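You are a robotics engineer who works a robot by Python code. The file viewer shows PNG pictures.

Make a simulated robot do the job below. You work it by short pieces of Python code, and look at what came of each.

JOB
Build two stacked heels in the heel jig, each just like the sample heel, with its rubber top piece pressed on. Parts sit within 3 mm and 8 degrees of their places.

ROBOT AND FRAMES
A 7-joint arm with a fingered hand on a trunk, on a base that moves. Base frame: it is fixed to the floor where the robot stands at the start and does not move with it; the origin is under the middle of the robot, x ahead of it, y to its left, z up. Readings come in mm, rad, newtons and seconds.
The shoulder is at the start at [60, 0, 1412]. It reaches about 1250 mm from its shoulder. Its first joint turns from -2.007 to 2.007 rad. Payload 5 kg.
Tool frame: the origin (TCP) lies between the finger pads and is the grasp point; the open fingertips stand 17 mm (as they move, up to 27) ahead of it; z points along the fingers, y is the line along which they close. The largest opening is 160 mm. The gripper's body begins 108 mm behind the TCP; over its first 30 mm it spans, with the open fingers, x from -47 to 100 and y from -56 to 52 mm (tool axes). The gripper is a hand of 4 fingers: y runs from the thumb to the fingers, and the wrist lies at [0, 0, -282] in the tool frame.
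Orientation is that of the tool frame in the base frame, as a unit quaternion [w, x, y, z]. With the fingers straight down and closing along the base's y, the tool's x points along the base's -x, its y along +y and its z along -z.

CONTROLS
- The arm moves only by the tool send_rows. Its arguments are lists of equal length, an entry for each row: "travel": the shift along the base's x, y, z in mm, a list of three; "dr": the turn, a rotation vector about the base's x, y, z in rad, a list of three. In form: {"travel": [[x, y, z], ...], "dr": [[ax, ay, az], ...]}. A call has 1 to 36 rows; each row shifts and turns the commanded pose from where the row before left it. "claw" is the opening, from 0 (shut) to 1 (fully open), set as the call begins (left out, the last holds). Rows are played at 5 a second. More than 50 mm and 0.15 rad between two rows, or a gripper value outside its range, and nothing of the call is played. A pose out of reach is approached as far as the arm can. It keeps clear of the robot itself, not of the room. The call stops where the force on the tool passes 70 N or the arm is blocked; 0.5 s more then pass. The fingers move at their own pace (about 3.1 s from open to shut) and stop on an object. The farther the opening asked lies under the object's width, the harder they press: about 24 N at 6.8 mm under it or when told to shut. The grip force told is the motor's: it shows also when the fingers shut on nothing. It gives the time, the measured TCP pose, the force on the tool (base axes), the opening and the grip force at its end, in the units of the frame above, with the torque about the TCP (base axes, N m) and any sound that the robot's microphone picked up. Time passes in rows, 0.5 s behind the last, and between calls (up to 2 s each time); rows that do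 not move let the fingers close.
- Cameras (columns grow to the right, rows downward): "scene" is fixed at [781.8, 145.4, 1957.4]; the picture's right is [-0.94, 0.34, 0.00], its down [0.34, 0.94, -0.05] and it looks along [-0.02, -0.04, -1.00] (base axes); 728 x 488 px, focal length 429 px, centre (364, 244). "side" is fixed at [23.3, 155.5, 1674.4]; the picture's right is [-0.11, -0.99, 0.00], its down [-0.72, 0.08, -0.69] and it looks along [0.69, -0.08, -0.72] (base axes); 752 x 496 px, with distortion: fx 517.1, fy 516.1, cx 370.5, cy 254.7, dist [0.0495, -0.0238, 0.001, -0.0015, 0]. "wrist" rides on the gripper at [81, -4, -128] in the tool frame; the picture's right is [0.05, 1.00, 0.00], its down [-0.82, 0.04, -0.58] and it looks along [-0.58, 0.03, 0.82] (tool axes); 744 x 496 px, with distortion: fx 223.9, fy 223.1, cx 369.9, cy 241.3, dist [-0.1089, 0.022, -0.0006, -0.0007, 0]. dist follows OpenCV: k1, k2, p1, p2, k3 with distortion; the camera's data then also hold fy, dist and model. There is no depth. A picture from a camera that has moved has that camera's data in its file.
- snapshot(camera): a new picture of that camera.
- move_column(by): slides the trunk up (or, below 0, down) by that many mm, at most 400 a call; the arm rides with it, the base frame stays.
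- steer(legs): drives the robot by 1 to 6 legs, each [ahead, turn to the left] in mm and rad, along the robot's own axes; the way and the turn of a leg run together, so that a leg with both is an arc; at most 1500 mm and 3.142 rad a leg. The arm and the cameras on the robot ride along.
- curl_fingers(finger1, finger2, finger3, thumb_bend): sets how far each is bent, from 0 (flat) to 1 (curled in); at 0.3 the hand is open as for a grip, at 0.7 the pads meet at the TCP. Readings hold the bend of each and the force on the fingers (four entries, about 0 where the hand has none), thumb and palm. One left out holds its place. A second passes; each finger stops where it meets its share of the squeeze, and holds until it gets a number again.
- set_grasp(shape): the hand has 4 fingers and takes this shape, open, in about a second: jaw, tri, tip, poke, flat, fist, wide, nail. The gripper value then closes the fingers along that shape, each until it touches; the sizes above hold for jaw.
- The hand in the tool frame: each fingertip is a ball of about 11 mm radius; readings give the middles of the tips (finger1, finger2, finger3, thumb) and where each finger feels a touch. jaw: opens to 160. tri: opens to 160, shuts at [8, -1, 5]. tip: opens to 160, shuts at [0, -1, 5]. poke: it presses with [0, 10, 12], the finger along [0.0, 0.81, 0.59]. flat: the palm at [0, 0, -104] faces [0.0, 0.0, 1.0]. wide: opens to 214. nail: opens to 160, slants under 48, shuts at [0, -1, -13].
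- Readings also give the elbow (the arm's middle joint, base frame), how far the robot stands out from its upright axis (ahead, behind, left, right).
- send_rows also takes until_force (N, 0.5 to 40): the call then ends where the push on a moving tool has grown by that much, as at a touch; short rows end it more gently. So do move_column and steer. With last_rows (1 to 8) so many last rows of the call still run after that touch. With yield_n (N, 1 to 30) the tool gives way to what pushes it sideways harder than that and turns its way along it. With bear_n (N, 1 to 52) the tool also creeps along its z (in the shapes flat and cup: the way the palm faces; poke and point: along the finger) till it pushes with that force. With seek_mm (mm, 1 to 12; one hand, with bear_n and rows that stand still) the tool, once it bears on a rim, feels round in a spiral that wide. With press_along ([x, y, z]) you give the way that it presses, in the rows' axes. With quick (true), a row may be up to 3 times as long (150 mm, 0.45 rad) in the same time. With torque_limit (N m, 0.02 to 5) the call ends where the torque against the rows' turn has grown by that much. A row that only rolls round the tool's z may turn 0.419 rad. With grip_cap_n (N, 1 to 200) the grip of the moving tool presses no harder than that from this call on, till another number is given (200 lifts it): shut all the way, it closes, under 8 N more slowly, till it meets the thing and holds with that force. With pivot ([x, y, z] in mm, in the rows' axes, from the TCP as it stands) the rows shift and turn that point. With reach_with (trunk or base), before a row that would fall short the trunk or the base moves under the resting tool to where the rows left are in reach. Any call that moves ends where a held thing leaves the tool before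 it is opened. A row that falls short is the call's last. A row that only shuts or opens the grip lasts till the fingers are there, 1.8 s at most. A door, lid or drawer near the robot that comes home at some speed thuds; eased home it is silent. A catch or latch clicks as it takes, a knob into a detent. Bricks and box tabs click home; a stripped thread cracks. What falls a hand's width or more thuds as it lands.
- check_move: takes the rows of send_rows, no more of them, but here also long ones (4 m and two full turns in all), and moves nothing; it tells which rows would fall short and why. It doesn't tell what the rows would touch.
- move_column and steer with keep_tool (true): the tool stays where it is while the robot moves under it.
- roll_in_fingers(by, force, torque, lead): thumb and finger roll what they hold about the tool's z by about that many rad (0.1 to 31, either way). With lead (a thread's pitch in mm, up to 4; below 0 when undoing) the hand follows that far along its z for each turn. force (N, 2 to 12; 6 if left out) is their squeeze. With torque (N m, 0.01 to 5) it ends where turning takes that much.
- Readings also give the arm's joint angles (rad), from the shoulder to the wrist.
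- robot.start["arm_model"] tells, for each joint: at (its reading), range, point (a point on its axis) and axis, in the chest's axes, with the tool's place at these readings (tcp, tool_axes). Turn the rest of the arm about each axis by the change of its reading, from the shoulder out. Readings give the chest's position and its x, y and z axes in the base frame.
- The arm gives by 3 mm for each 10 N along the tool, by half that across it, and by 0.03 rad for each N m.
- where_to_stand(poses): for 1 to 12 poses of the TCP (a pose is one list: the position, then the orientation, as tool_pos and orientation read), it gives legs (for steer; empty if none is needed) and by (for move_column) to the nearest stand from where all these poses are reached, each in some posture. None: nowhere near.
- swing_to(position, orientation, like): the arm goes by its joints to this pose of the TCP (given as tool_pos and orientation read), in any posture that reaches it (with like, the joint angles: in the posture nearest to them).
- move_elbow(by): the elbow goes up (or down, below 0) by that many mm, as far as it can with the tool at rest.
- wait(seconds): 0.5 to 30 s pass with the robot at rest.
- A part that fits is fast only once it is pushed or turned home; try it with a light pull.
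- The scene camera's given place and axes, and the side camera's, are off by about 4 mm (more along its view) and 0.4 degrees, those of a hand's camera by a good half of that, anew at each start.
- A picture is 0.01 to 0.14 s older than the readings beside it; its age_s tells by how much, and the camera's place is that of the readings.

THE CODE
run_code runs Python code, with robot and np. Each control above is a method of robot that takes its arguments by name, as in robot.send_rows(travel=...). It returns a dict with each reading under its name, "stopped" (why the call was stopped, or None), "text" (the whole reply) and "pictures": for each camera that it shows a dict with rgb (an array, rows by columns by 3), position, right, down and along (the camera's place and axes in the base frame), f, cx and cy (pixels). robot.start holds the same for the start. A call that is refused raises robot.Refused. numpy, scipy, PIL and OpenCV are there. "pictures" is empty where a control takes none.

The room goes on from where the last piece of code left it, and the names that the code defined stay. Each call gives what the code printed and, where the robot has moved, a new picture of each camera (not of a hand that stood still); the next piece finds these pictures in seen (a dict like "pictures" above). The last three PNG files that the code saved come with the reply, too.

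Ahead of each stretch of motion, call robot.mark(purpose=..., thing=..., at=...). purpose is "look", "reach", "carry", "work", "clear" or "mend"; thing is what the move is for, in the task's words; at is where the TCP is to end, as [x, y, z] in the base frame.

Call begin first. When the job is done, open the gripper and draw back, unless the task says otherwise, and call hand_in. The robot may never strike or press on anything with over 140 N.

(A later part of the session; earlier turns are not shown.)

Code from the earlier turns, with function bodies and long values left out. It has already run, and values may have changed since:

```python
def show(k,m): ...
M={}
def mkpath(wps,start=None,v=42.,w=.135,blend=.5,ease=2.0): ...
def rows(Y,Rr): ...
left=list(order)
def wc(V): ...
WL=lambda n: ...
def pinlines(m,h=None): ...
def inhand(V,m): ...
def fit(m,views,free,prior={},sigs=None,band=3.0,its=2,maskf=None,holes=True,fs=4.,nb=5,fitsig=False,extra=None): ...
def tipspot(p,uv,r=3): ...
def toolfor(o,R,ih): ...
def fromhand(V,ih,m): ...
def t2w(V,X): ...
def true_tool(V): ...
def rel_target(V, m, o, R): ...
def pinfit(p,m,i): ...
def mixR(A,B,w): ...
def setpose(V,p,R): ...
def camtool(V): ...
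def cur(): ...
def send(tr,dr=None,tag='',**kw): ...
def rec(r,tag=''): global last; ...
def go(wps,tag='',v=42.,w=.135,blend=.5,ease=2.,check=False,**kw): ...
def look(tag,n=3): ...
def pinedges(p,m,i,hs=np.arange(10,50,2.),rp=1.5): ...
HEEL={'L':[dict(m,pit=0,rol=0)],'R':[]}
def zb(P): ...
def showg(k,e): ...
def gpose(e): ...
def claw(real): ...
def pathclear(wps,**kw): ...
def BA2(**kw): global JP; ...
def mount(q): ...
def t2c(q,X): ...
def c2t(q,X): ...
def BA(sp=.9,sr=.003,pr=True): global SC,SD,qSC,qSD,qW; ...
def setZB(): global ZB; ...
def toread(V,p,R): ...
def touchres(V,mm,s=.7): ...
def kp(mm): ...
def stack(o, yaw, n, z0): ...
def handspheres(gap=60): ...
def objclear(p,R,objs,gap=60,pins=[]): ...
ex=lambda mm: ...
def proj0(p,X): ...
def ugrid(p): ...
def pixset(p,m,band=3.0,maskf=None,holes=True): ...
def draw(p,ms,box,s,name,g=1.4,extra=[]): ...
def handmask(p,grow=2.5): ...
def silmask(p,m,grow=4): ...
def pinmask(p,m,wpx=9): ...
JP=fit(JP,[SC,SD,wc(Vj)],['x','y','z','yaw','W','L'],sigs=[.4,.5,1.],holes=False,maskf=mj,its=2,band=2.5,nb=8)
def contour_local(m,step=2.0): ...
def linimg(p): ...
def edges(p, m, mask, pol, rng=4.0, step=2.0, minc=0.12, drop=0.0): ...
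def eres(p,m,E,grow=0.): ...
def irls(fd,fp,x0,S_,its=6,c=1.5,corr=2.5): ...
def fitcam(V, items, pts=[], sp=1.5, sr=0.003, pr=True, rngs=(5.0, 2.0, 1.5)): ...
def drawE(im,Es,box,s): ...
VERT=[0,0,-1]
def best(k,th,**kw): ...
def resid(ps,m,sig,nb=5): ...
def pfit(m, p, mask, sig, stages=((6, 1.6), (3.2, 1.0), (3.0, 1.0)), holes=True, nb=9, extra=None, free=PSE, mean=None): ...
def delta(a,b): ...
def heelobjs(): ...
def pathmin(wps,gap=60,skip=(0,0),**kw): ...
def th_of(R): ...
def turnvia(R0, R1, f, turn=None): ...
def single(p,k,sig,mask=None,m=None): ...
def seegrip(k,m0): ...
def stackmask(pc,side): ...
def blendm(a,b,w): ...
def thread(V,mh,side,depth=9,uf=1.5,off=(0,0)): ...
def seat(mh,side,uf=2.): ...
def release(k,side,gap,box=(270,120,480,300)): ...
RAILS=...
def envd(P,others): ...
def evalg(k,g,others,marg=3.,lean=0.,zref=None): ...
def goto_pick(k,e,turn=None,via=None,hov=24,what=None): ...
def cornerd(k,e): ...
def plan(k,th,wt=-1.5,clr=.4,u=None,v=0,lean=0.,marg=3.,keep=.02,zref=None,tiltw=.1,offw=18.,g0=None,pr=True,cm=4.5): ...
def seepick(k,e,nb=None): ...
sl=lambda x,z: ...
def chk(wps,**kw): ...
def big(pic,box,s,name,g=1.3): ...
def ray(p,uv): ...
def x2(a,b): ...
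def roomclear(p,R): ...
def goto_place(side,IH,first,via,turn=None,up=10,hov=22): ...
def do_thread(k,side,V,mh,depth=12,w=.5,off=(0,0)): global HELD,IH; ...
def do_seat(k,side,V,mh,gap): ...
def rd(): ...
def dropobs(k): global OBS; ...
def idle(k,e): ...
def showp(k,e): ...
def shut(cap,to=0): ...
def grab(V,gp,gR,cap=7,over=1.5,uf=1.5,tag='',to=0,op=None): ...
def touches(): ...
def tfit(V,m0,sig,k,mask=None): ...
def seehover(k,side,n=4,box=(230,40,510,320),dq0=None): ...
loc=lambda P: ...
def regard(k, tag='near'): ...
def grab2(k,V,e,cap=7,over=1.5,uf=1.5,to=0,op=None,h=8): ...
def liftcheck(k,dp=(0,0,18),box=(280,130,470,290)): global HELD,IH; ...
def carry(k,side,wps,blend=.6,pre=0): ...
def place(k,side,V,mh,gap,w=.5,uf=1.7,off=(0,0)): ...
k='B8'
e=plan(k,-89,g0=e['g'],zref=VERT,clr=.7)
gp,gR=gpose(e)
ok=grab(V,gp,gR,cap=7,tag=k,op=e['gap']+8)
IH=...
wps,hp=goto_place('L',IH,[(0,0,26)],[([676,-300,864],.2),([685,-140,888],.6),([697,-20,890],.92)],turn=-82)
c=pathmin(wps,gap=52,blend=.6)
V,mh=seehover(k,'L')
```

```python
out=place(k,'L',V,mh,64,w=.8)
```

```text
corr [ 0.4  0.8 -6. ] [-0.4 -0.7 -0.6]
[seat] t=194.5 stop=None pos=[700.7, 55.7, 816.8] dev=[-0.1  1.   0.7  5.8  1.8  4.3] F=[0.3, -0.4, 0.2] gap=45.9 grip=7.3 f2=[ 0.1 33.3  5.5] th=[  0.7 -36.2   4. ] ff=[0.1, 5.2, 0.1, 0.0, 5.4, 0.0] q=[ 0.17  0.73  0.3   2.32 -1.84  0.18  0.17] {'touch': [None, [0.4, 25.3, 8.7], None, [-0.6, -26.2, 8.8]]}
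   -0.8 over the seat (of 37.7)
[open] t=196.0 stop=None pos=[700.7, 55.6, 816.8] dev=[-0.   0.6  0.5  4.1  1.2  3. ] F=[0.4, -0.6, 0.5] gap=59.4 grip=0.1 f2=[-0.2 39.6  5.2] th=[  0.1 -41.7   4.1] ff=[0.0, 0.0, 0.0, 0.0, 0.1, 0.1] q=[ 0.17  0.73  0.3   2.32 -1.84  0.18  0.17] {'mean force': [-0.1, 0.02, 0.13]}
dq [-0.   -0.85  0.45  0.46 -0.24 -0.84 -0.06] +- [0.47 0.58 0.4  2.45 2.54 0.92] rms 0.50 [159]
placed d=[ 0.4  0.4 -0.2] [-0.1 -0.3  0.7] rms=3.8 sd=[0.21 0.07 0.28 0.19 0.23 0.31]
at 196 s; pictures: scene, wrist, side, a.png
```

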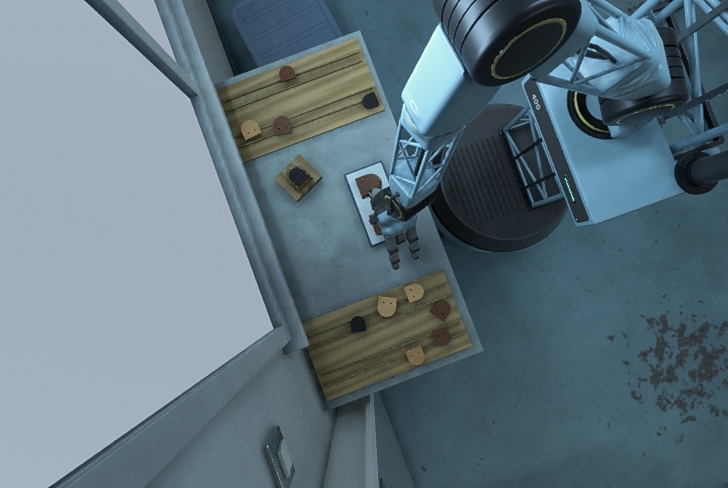

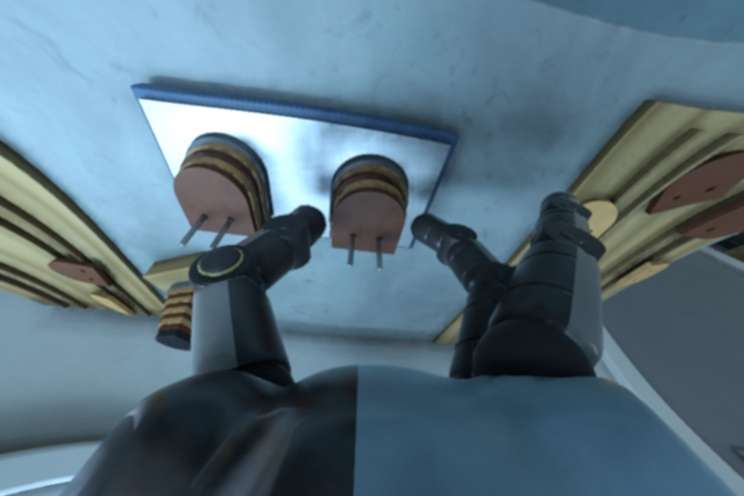

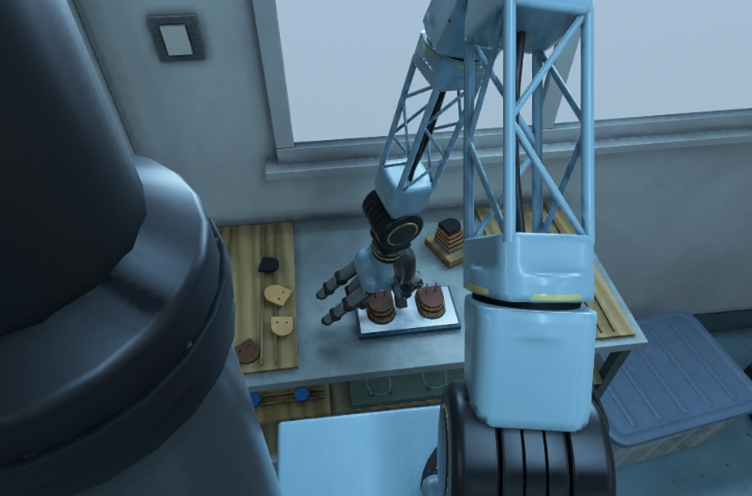

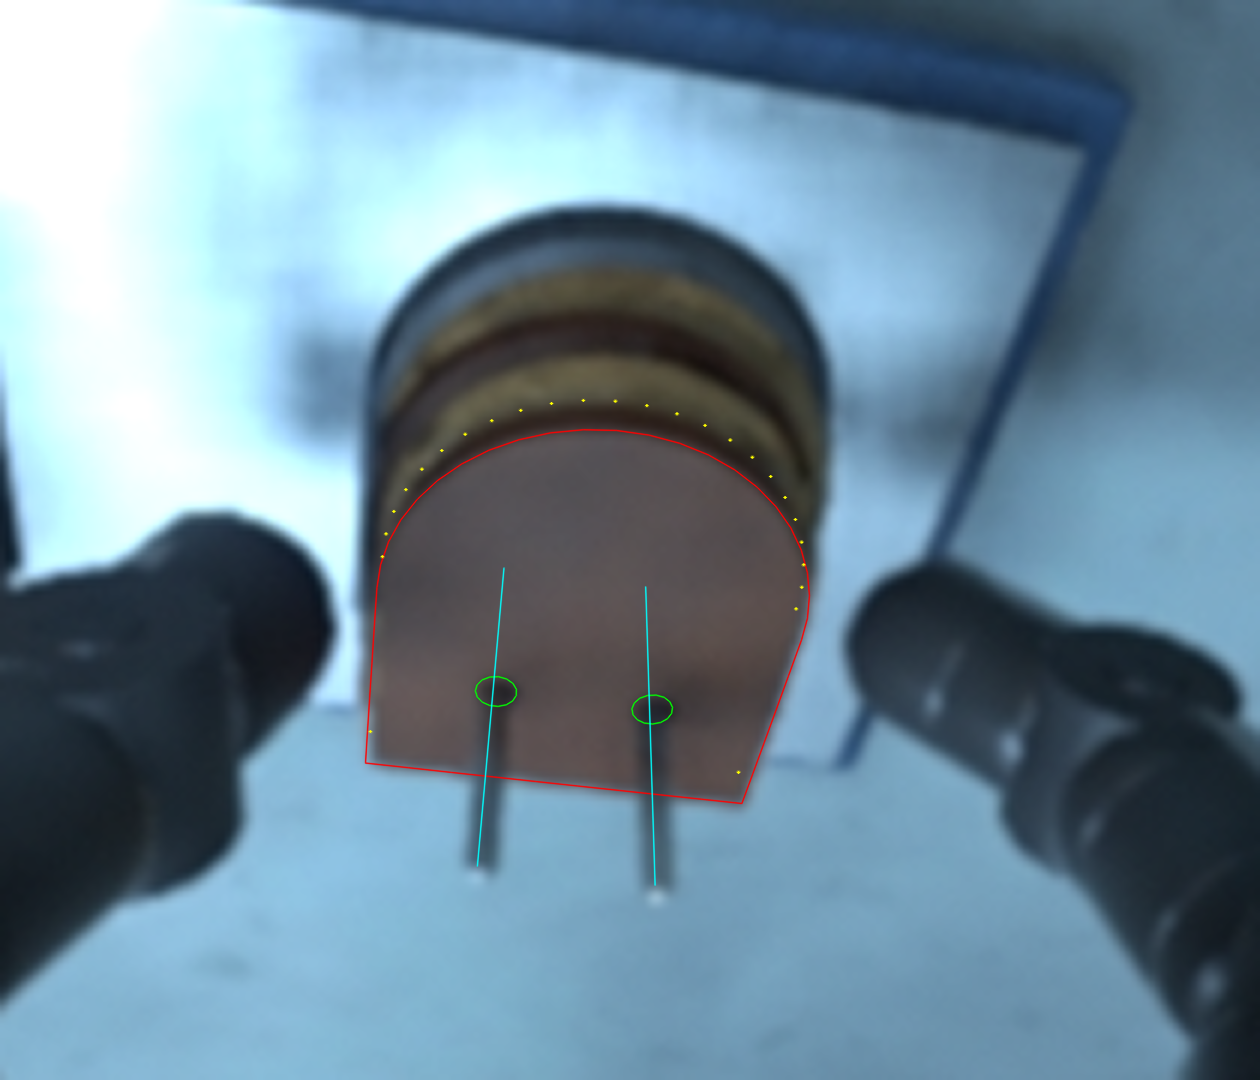

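```python
k='T3'; show(k,M[k]); res=[]
for th in (253,273,233,153,180,120,-27,0,70,90):
    es=[plan(k,th,pr=False,zref=VERT,u=u,v=v,cm=0) for u,v in((4,0),(14,0),(10,8))]
    e=min(es,key=lambda e:e['cost']); res.append(e); showp(k,e); print('      ',loc(e['p1']),loc(e['p2']))
```

```text
T3 x=766.7 y=267.6 z=779.7 W=49.1 L=53.4 a=15.8 t=5.9 yaw=62.9 pit=-10.4 rol=5.0 e=1.00 rms=3.3 [0.4 0.5]
T3 cost 3.4 th -108 jig 10 uvw [14.8  5.5 -0.2] dir [98. -2.] ang [10. 10.] w [-2.3  2.2] off 5 gap 49.0 {'board': -0.0, 'rail': 0.4} {}
      idle {'T6': -7.4, 'rail': -0.2} tcp [773.  281.4 787.6] z [-0.02  0.01 -1.  ]
       [10.3 24.6 -2.3] [ 18.5 -23.9  -0. ]
T3 cost 12.5 th -76 jig 42 uvw [ 8.6 -2.1  3.2] dir [131.   1.] ang [19. 22.] w [2.8 3.5] off 2 gap 60.6 {'board': 0.0, 'rail': 0.1} {}
      idle {'T6': -10.0, 'rail': -4.5, 'board': 0.8} tcp [766.7 272.1 788.9] z [ 0.04  0.01 -1.  ]
       [-15.8  24.6   0. ] [ 26.4 -20.6   0. ]
T3 cost 3.5 th -108 jig 10 uvw [15.9 -1.   0.2] dir [98. -2.] ang [ 9. 10.] w [-2.1  2.2] off 6 gap 48.9 {'board': -0.0, 'rail': 0.4} {}
      idle {'T6': -7.2, 'rail': 0.2} tcp [773.  281.6 787.7] z [-0.02  0.01 -1.  ]
       [10.6 24.6 -2.1] [ 18.5 -23.9   0. ]
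T3 cost 26.4 th 154 jig -88 uvw [10.  15.4  1.3] dir [ 1. -7.] ang [32. 33.] w [-3.7  6.3] off 13 gap 48.2 {'board': -0.1, 'rail': 0.3} {}
      idle {'rail': 4.2} tcp [757.5 282.8 789.1] z [ 0.03  0.05 -1.  ]
       [34.8 11.3 -3.7] [-15.8  15.1   0. ]
T3 cost 21.9 th 131 jig 249 uvw [39.2  3.6  1.4] dir [-22.  -2.] ang [25. 30.] w [0.1 5.1] off 12 gap 56.6 {'board': -0.1, 'rail': 0.4} {}
      idle {'RubL': 1.6} tcp [759.  284.  790.8] z [ 0.07  0.06 -1.  ]
       [37.5  0.2  0. ] [-15.8  24.6   0. ]
T3 cost 10.3 th 113 jig 232 uvw [15.5 -0.9 -0.4] dir [-40.  -4.] ang [ 3. 21.] w [-3.8  4.3] off 3 gap 61.8 {'board': -0.1} {}
      idle {'RubL': -9.6, 'rail': -1.1, 'board': 3.3} tcp [766.7 277.4 787. ] z [ 0.01  0.   -1.  ]
       [ 32.1 -15.5  -3.8] [-15.8  24.6   0. ]
T3 cost 19.0 th -32 jig 86 uvw [11.5 12.9  1.1] dir [174.   7.] ang [29. 26.] w [ 4.6 -2.7] off 11 gap 51.5 {'board': -0.1, 'rail': 0.4} {}
      idle {'board': 0.1} tcp [759.7 282.1 788.9] z [ 0.02  0.04 -1.  ]
       [-15.8  16.2  -0. ] [36.6  6.7 -2.7]
T3 cost 19.7 th -31 jig 87 uvw [16.9 12.2  0.4] dir [-185.    7.] ang [29. 26.] w [ 4.7 -2.6] off 11 gap 51.3 {'board': -0.1, 'rail': 0.4} {}
      idle {'board': 0.1} tcp [759.9 282.  788.9] z [ 0.02  0.04 -1.  ]
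       [-15.8  15.7  -0. ] [36.6  6.8 -2.6]
T3 cost 1.7 th 70 jig 188 uvw [16.   0.6 -0. ] dir [-84.   3.] ang [6. 6.] w [ 1.  -1.2] off 6 gap 48.9 {'board': 0.0, 'rail': 1.1} {}
      idle {'RubL': -7.7, 'rail': -2.4, 'board': 2.4} tcp [773.9 281.6 787.6] z [-0.01  0.   -1.  ]
       [ 17.8 -24.1   0. ] [12.3 24.6 -1.2]
T3 cost 12.7 th 94 jig 212 uvw [ 1.2 -2.2  2.3] dir [-59.  -1.] ang [24. 23.] w [1.  3.6] off 7 gap 57.6 {'board': -0.0, 'rail': 0.4} {}
      idle {'RubL': -10.0, 'rail': -1.2, 'board': 3.4} tcp [767.3 267.1 787. ] z [ 0.01  0.   -1.  ]
       [ 17.6 -24.1  -0. ] [-15.8  24.6   0. ]
at 196 s; pictures: none, as the robot has not moved
```

```python
e=res[0]
wps,gp=goto_pick(k,e,turn=64,via=[([722,130,882],.4),([755,230,872],.85)]); chk(wps); c=pathmin(wps,gap=64,blend=.8); print(c[:,1].round())
assert c[:,0].min()>15 and c[3:,1].min()>12
robot.mark(purpose='reach',thing='fifth lift (tan) for the right heel',at=gp.round().tolist())
r=go(wps,'to T3',blend=.8)
V=seepick(k,e); e=plan(k,252,g0=e['g'],zref=VERT,cm=0); print([j['range'] for j in robot.start['arm_model']['joints']] if 'joints' in robot.start['arm_model'] else robot.start['arm_model'].keys())
```

```text
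rows 13 sample 166.0 heels [  4.   9.  16.  15. 164. 190. 192. 190.] 15.0 room 118.0
13 every row is in reach
fingertips at the last pose, as now bent (base frame): [[648.0, 291.0, 826.0], [735.0, 294.0, 806.0], [666.0, 348.0, 828.0], [813.0, 268.0, 807.0]]
rows 13 sample 165.0 heels [  7.  12.  19.  16. 164. 190. 192. 191.] 16.0 room 118.0
[  7.  12.  19.  16.  23.  34.  54.  80. 104. 131. 164. 190. 192. 191.]
[to T3] t=199.2 stop=None pos=[773.4, 279.7, 810.2] dev=[-0.  -1.6 -1.3  1.  -1.1 -2.5] F=[-0.2, -0.8, 0.6] gap=59.4 grip=0.1 f2=[-0.2 39.6  5.2] th=[  0.1 -41.7   4.1] ff=[0.1, 0.0, 0.0, 0.0, 0.0, 0.0] q=[ 0.15  1.08  0.82  1.85 -1.12  0.78 -1.53] {}
T3 d=[-0.8  2.5  0.7] [-0.4 -0.7 -0.1] rms=2.8 sd=[0.04 0.09 0.23 0.12 0.39 0.52]
jig shift [-0.13  0.2   0.11]
dq [ 0.23 -1.29 -0.74 -3.2  -1.61 -0.48] mount [ 0.46  0.95 -0.95]
ZB 768.8 B2 774.9
T3 cost 3.1 th -109 jig 10 uvw [14.8  6.6 -0.3] dir [98. -2.] ang [ 9. 10.] w [-2.4  2.1] off 6 gap 48.9 {'board': 0.0, 'rail': 0.4} {}
      idle {'T6': -7.3, 'rail': 0.6} tcp [772.9 281.9 787.8] z [-0.02  0.01 -1.  ]
dict_keys(['at', 'range', 'point', 'axis', 'slides', 'tcp', 'tool_axes'])
at 199 s; pictures: scene, wrist, side, a.png
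```

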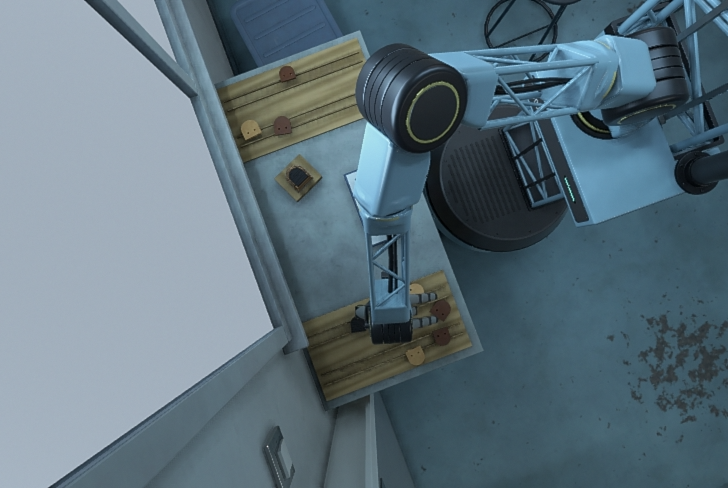

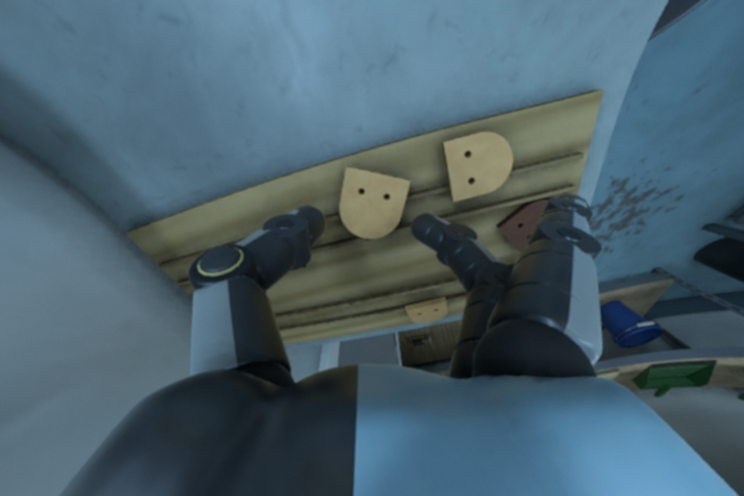

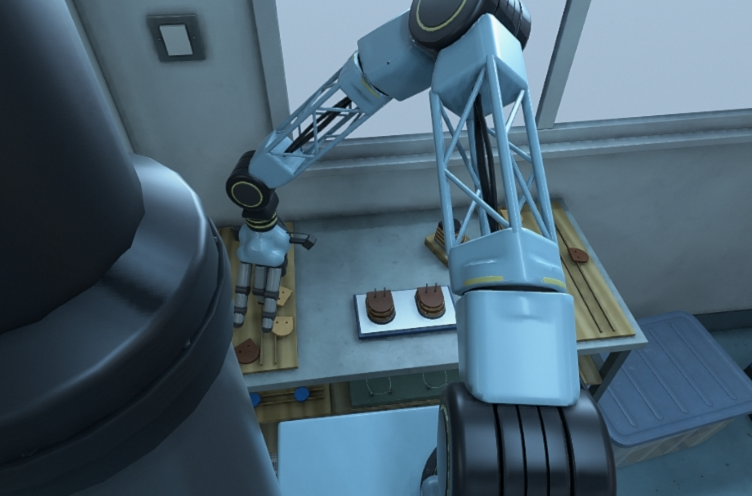

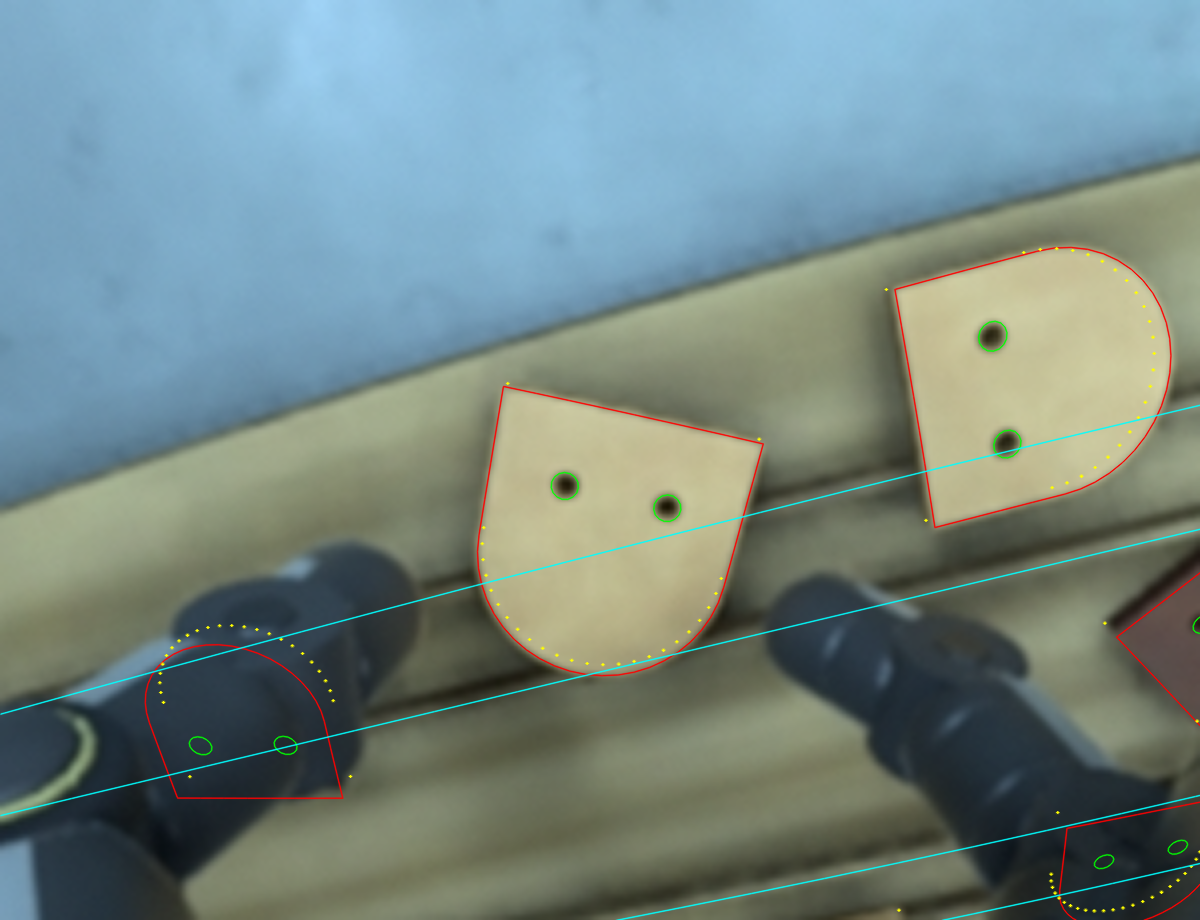

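```python
RAILS[2]-=.7; RAILS[3]-=.7; print(robot.start['arm_model']['range'])
e=plan(k,252,g0=e['g'],zref=VERT,cm=0)
ok=grab2(k,V,e,cap=7,op=e['gap']+8,h=10)
if ok: V,HELD,IH=seegrip(k,M[k])
```

```text
[[-1.95477, 1.95477], [-0.31416, 2.70526], [-2.56563, 2.56563], [0.03491, 2.56563], [-2.86234, 2.86234], [-2.00713, 2.00713], [-3.00197, 3.00197]]
T3 cost 3.3 th -109 jig 9 uvw [14.   7.9 -0.2] dir [98. -2.] ang [ 9. 10.] w [-2.3  2.3] off 5 gap 49.0 {'board': -0.0, 'rail': 0.4} {}
      idle {'T6': -7.3, 'rail': 0.6} tcp [772.6 281.3 787.8] z [-0.02  0.01 -1.  ]
[near T3] t=200.3 stop=None pos=[771.6, 282.2, 798.9] dev=[-0.8 -0.7  0.2  1.7 -0.4  1. ] F=[0.0, -0.1, -0.6] gap=51.2 grip=0.0 f2=[ 0.3 35.1  5.4] th=[ -0.7 -38.7   4.5] ff=[0.0, 0.0, 0.0, 0.1, 0.0, 0.0] q=[ 0.14  1.09  0.81  1.84 -1.12  0.77 -1.52] {}
    T3 d=[ 0.1 -0.6 -0.1] [-0.1 -0.2  0.1] rms=3.1 sd=[0.03 0.08 0.18 0.11 0.22 0.25]
    corr [-0.2 -0.2 -9.8]
[down T3] t=201.5 stop=None pos=[773.2, 283.7, 788.3] dev=[ 1.   1.3  1.2  1.7 -0.4  2.6] F=[-0.3, -1.0, 1.7] gap=52.8 grip=0.0 f2=[-0.2 37.1  7.3] th=[ -0.2 -38.8   4.4] ff=[0.0, 0.1, 0.0, 0.0, 1.3, 0.0] q=[ 0.13  1.11  0.79  1.83 -1.13  0.76 -1.51] {'touch': [None, None, None, [1.1, -42.2, 17.2]]}
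   stopped -1.1 mm over the plan
[close] t=202.8 stop=None pos=[773.2, 283.6, 788.6] dev=[ 0.7  0.8  1.1 -0.5 -1.5  0.2] F=[1.9, -0.6, 1.5] gap=43.9 grip=6.8 f2=[-0.3 31.2  5.1] th=[ -0.3 -36.2   4.1] ff=[0.0, 5.7, 0.0, 0.0, 7.5, 0.1] q=[ 0.13  1.1   0.79  1.83 -1.13  0.76 -1.51] {'mean force': [0.56, -0.7, 1.38], 'touch': [None, [0.8, 22.6, 6.8], None, [1.1, -28.7, 9.6]]}
   idle [[30.0, 113.0, -5.0], [-30.0, 113.0, -4.0]]
   touch angles [5, 28]
T3 d=[ 1.1 -1.2 -1.1] [-0.8  0.1  1.4] rms=3.0 sd=[0.03 0.08 0.18 0.12 0.31 0.53]
   in hand [16.24  0.41  7.99] touch in part [array([11.9, 24.1, -3.2]), array([ 18.9, -26.8,  -2.6])]
at 203 s; pictures: scene, wrist, side, a.png
```

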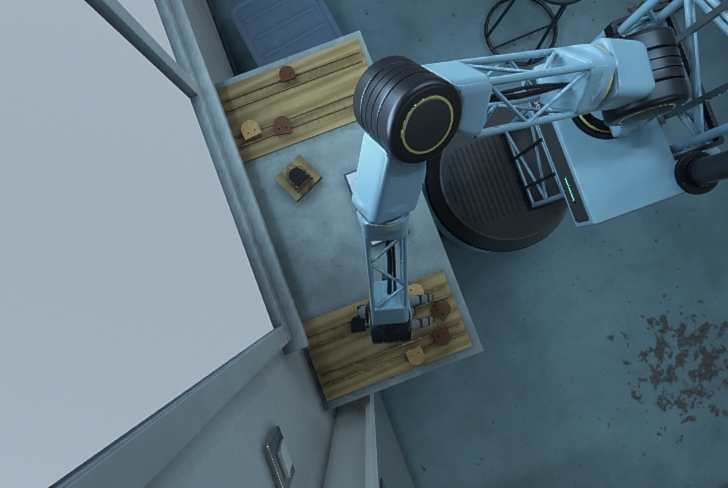

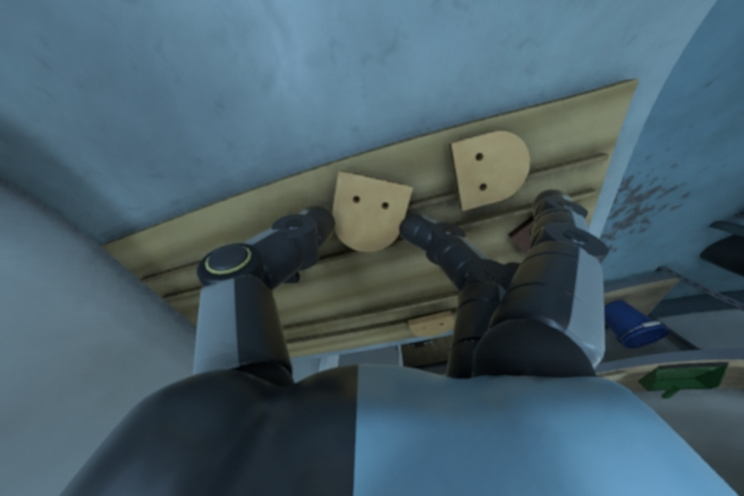

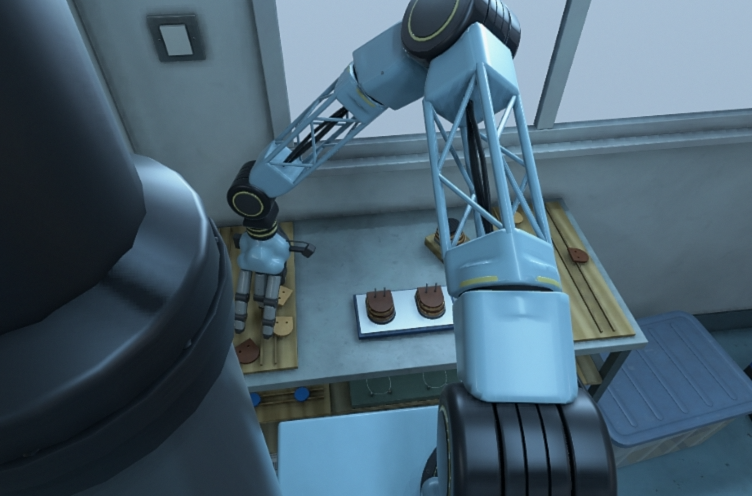

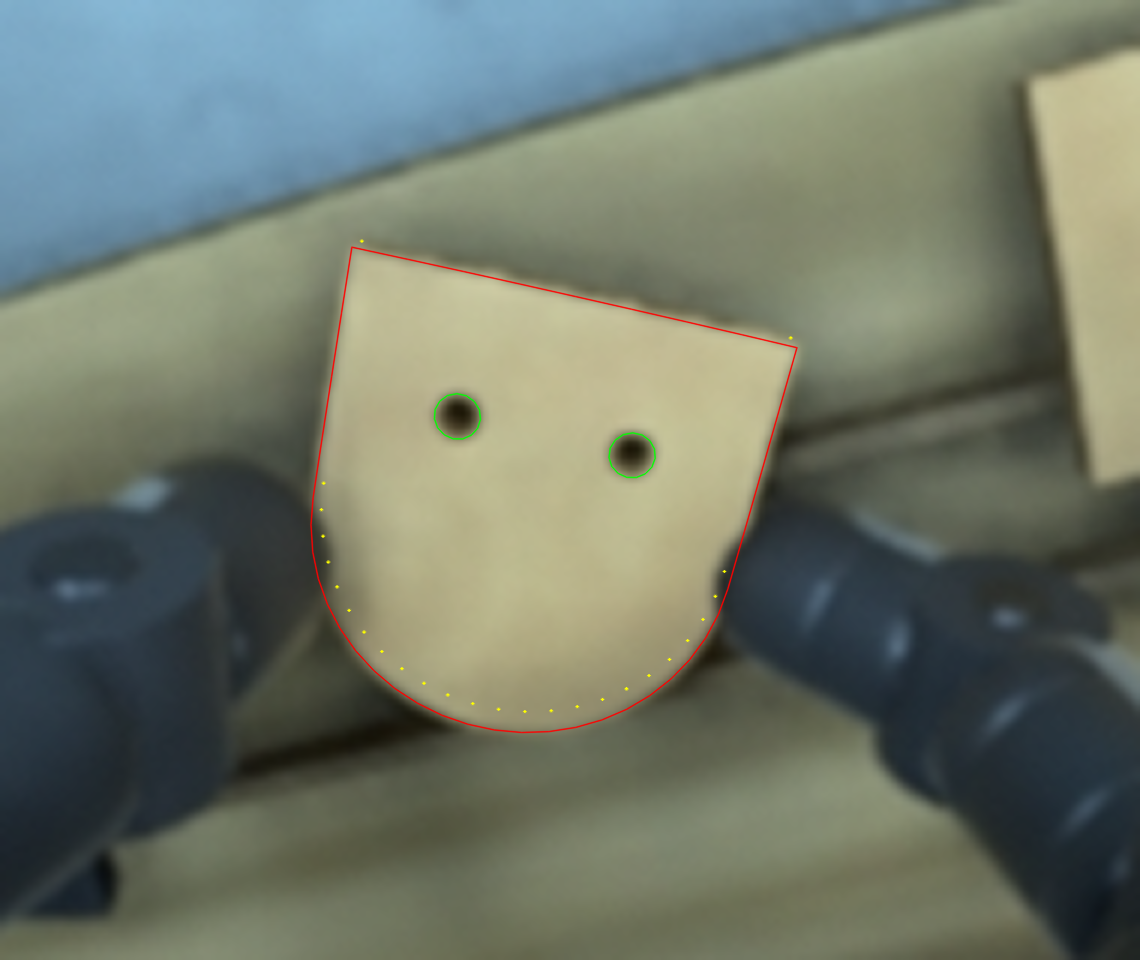

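```python
for turn in (118,-242):
    wps,hp=goto_place('R',IH,[(0,0,26)],[([755,230,866],.15),([725,120,890],.5),([705,10,892],.88)],turn=turn)
    c=pathmin(wps,gap=50,blend=.6); chk(wps,blend=.6)
```

```text
hover [700.  -57.4 858.1] 8.9 [ 0.18  0.09 -0.98]
rows 19 sample 107.0 heels [188. 188. 185. 170.  35.  29.  23.  20.] 35.0 room 127.0
19 would fall short: row 14, 15, 16, 17, 18 (row 14: joint 7 at its end (1 is at the shoulder); short by 3.0 mm and 0.017 rad; another posture of the arm reaches the last pose; with reach_with the robot looks for a place from which the rows are in reach)
fingertips at the last pose, as now bent (base frame): [[746.0, -164.0, 861.0], [705.0, -87.0, 850.0], [688.0, -174.0, 850.0], [694.0, -22.0, 856.0]
hover [700.  -57.4 858.1] 8.9 [ 0.18  0.09 -0.98]
rows 35 sample 67.0 heels [188. 188. 185. 170.  28.  29.  23.  20.] 28.0 room 118.0
35 every row is in reach
fingertips at the last pose, as now bent (base frame): [[746.0, -164.0, 862.0], [705.0, -87.0, 851.0], [688.0, -173.0, 851.0], [694.0, -21.0, 857.0]]
at 203 s; pictures: scene, wrist, side
```

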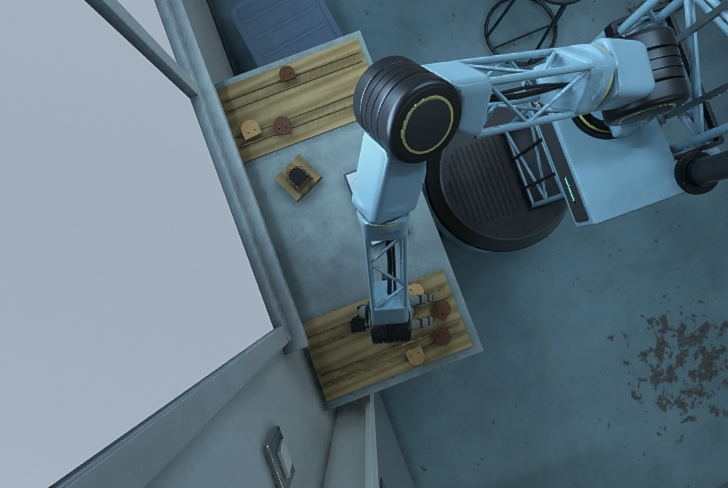

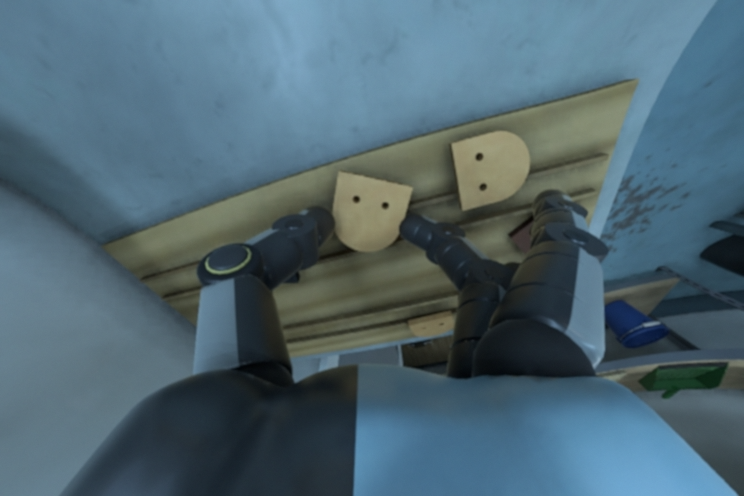

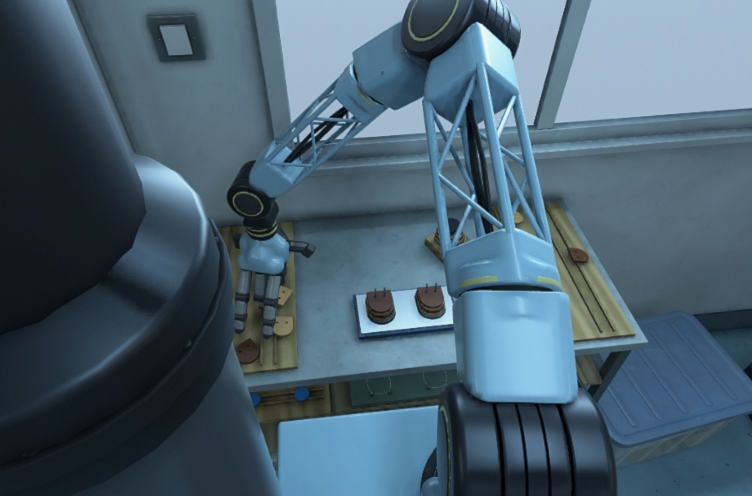

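```python
def carry(k,side,wps,blend=.6,pre=0):
    Y,Rr=mkpath(wps,None,42,.146,blend,2.); tr,dr=rows(Y,Rr); tr=[[0,0,0]]*pre+tr; dr=[[0,0,0]]*pre+dr
    assert len(tr)<=36
    c=robot.check_move(travel=tr,dr=dr); assert 'every row is in reach' in c['text'],c['text']
    r=send(tr,dr,'carry '+k); left.remove(k); return r
wps,hp=goto_place('R',IH,[(0,0,26)],[([755,230,866],.17),([725,120,892],.52),([705,10,894],.86)],turn=-242)
c=pathmin(wps,gap=50,blend=.6); assert c[:,0].min()>15 and c[:,1].min()>12
robot.mark(purpose='carry',thing='fifth lift (tan) to the right heel',at=[700,-57,819])
r=carry(k,'R',wps)
V,mh=seehover(k,'R')
```

```text
hover [700.  -57.4 858.1] 8.9 [ 0.18  0.09 -0.98]
rows 35 sample 64.0 heels [188. 188. 185. 171.  28.  30.  23.  20.] 28.0 room 117.0
[carry T3] t=209.9 stop=None pos=[698.1, -57.4, 859.1] dev=[-1.9  0.   1.  -1.5 -1.8  2.7] F=[0.2, 0.9, 1.0] gap=44.3 grip=6.9 f2=[-0.3 31.2  5.1] th=[ -0.3 -34.4   4.3] ff=[0.1, 6.0, 0.0, 0.1, 5.6, 0.1] q=[0.37 0.62 0.21 2.34 0.27 0.04 0.92] {'touch': [None, [0.7, 22.8, 7.2], None, [0.6, -25.6, 8.3]]}
dq [-0.04 -0.81  0.64 -0.18 -1.64  0.37  0.06] +- [0.59 0.57 0.49 2.19 2.41 0.71] rms 0.40 [179]
   touch n 1 [[0.7, 22.8, 7.2], [0.6, -25.6, 8.3]] h [-1.9 -0.2]
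held d=[-0.1 -0.2 -1.7] [-0.  -0.4 -0.3] rms=4.8 sd=[0.06 0.02 0.22 0.13 0.39 0.43]
held x=716.5 y=-55.8 z=852.7 W=49.1 L=53.4 a=15.8 t=5.9 yaw=-179.0 pit=-0.2 rol=-0.2 e=1.00 rms=4.8 [0.4 0.5]
at 210 s; pictures: scene, wrist, side, a.png
```

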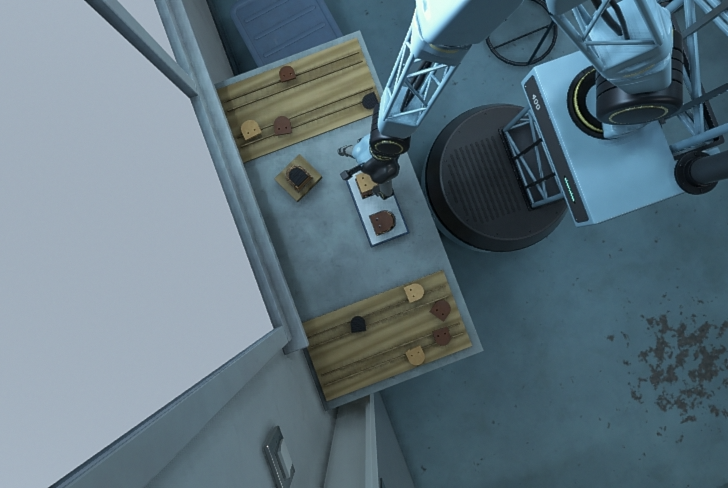

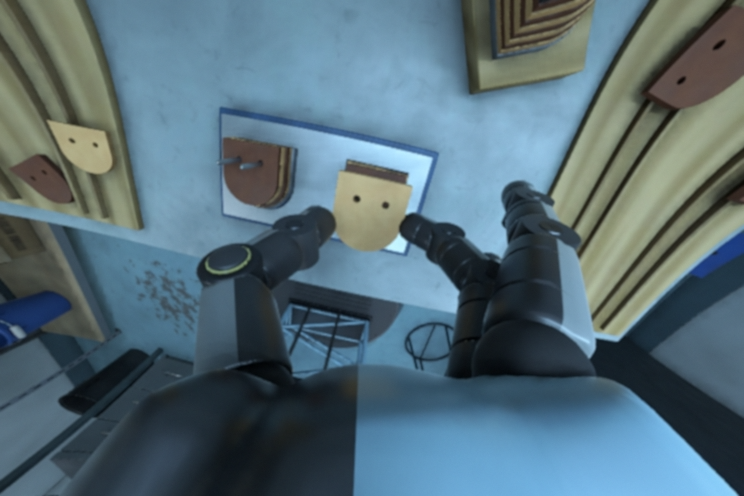

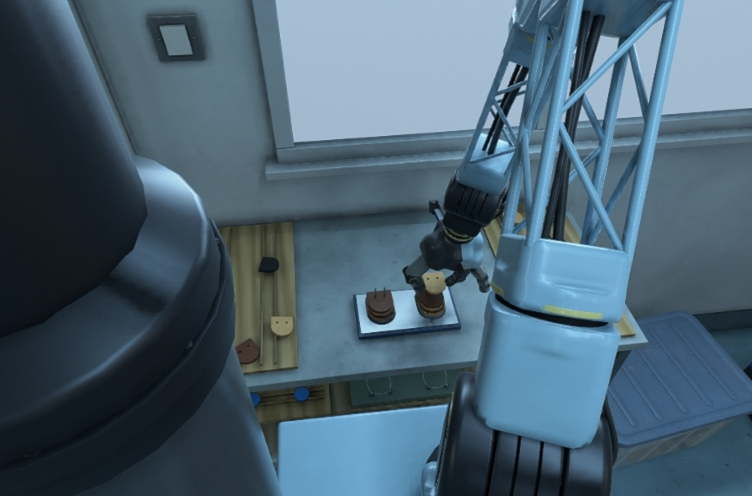

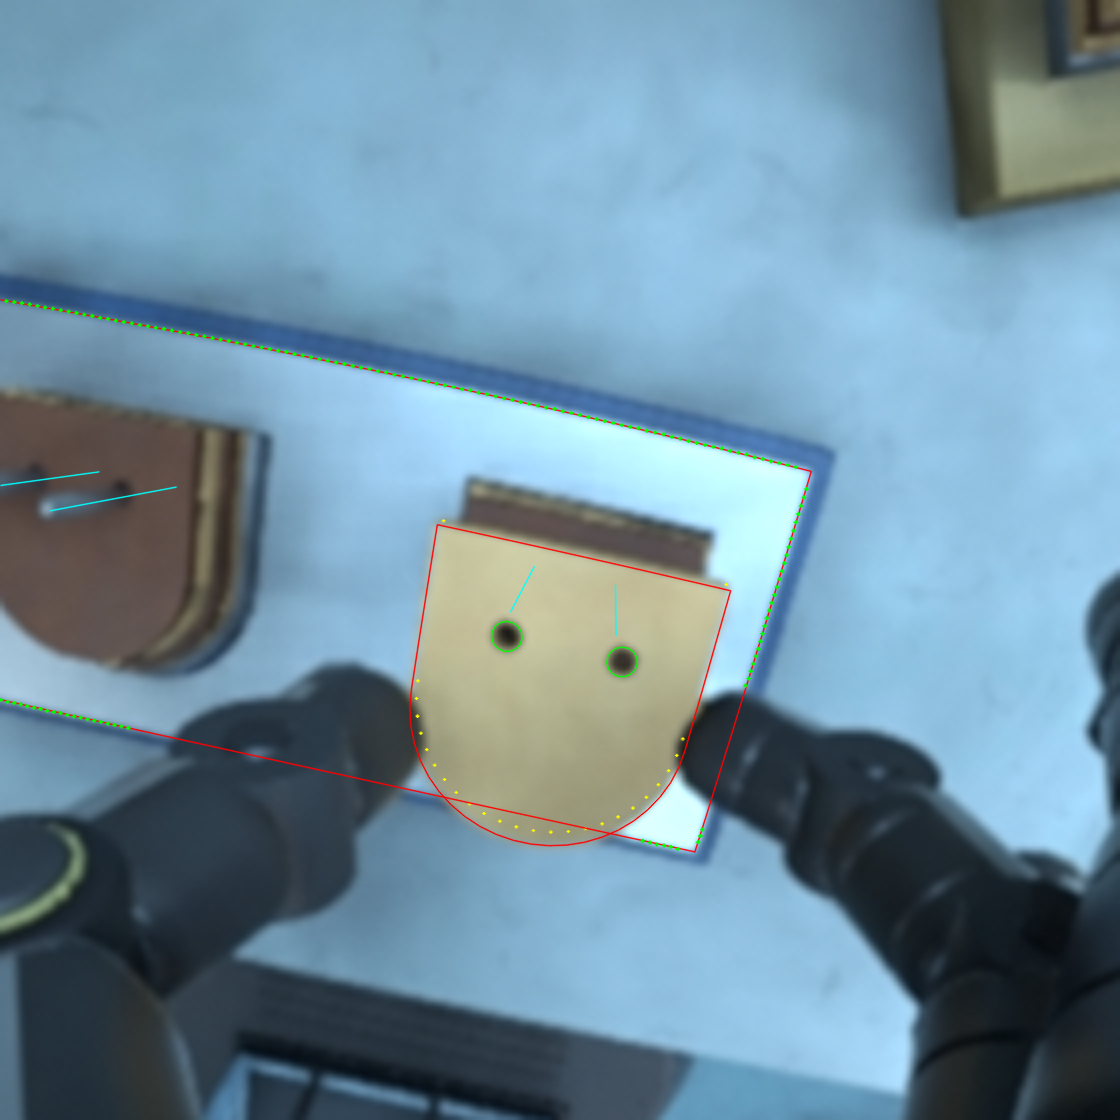

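```python
out=place(k,'R',V,mh,62,w=.3)
```

```text
corr [ 0.6  1.1 -8.2] [-0.   0.1 -0.1]
[seat] t=212.0 stop=stopped in row 8: the force on the tool changed by as much a pos=[700.0, -56.9, 845.5] dev=[ 0.2 -0.4  0.  -1.6 -7.6  0.7] F=[-1.7, -0.9, 1.3] gap=44.3 grip=7.0 f2=[-0.3 31.2  5.1] th=[ -0.3 -34.4   4.3] ff=[0.1, 6.2, 0.0, 0.0, 5.4, 0.1] q=[0.36 0.65 0.21 2.33 0.27 0.01 0.92] {'touch': [None, [1.4, 23.1, 6.9], None, [2.0, -26.1, 8.1]]}
   26.8 over the seat (of 31.7)
NOT RELEASED
at 212 s; pictures: scene, wrist, side
```

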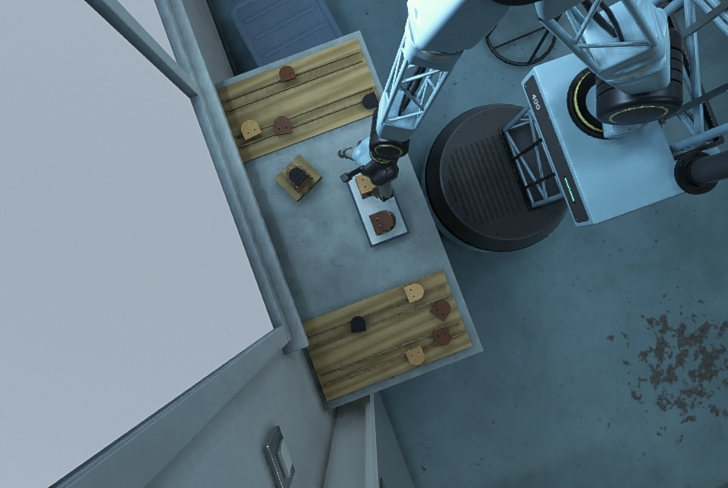

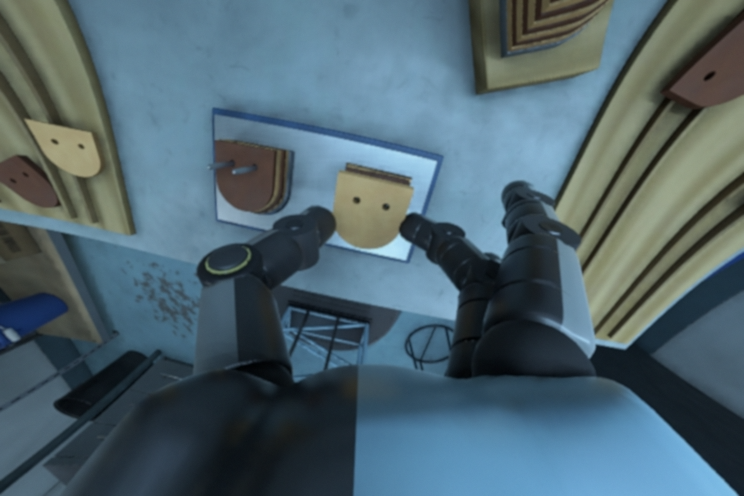

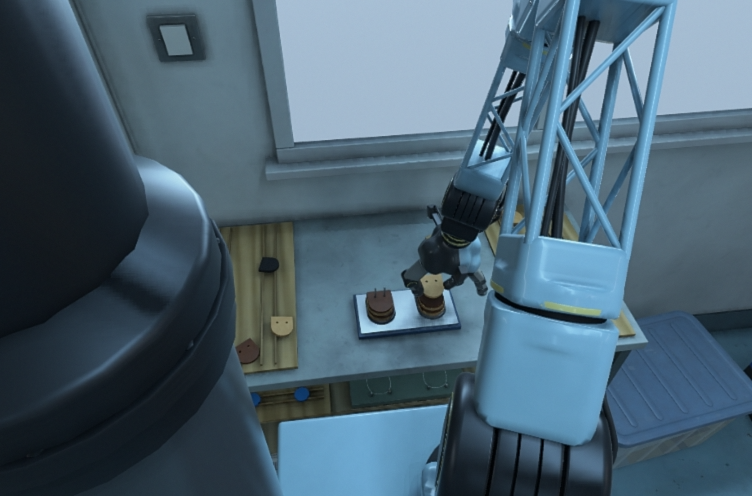

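```python
Vp=V; V=look('T3_stuck',6); V['dq']=Vp['dq'].copy(); pc=wc(V); m0=fromhand(V,IH,HELD)
mk=handmask(V,3)|silmask(pc,m0,5)|stackmask(pc,'L')|stackmask(pc,'R'); Es=fitcam(V,[(JP,mk,1)]); pc=wc(V); m0=fromhand(V,IH,HELD)
m=pfit(m0,pc,handmask(V),[1.5,1.5,3,.03,.3,.03]); print(delta(m,m0)); show('held',m); show('R0',HEEL['R'][0])
draw(pc,[m],(325,155,425,260),11,'a.png',1.2,extra=pinlines(HEEL['R'][0],54.5))
big(V,(340,185,405,220),20,'b.png',1.6)
```

```text
dq [ 0.78  0.05  0.5   0.4  -2.28  1.72  0.04] +- [0.56 0.51 0.47 2.04 2.39 0.68] rms 0.42 [173]
d=[-0.3 -0.5  1.3] [-0.7  8.8 -1. ] rms=4.5 sd=[0.06 0.03 0.24 0.12 0.21 0.26]
held x=718.1 y=-54.1 z=842.8 W=49.1 L=53.4 a=15.8 t=5.9 yaw=-179.7 pit=9.1 rol=-0.9 e=1.00 rms=4.5 [0.4 0.5]
R0 x=717.2 y=-54.6 z=783.3 W=60.1 L=66.7 a=15.8 t=9.0 yaw=-179.1 pit=0.0 rol=0.0 e=1.00 rms=1.8 [1.]
at 212 s; pictures: a.png, b.png
```

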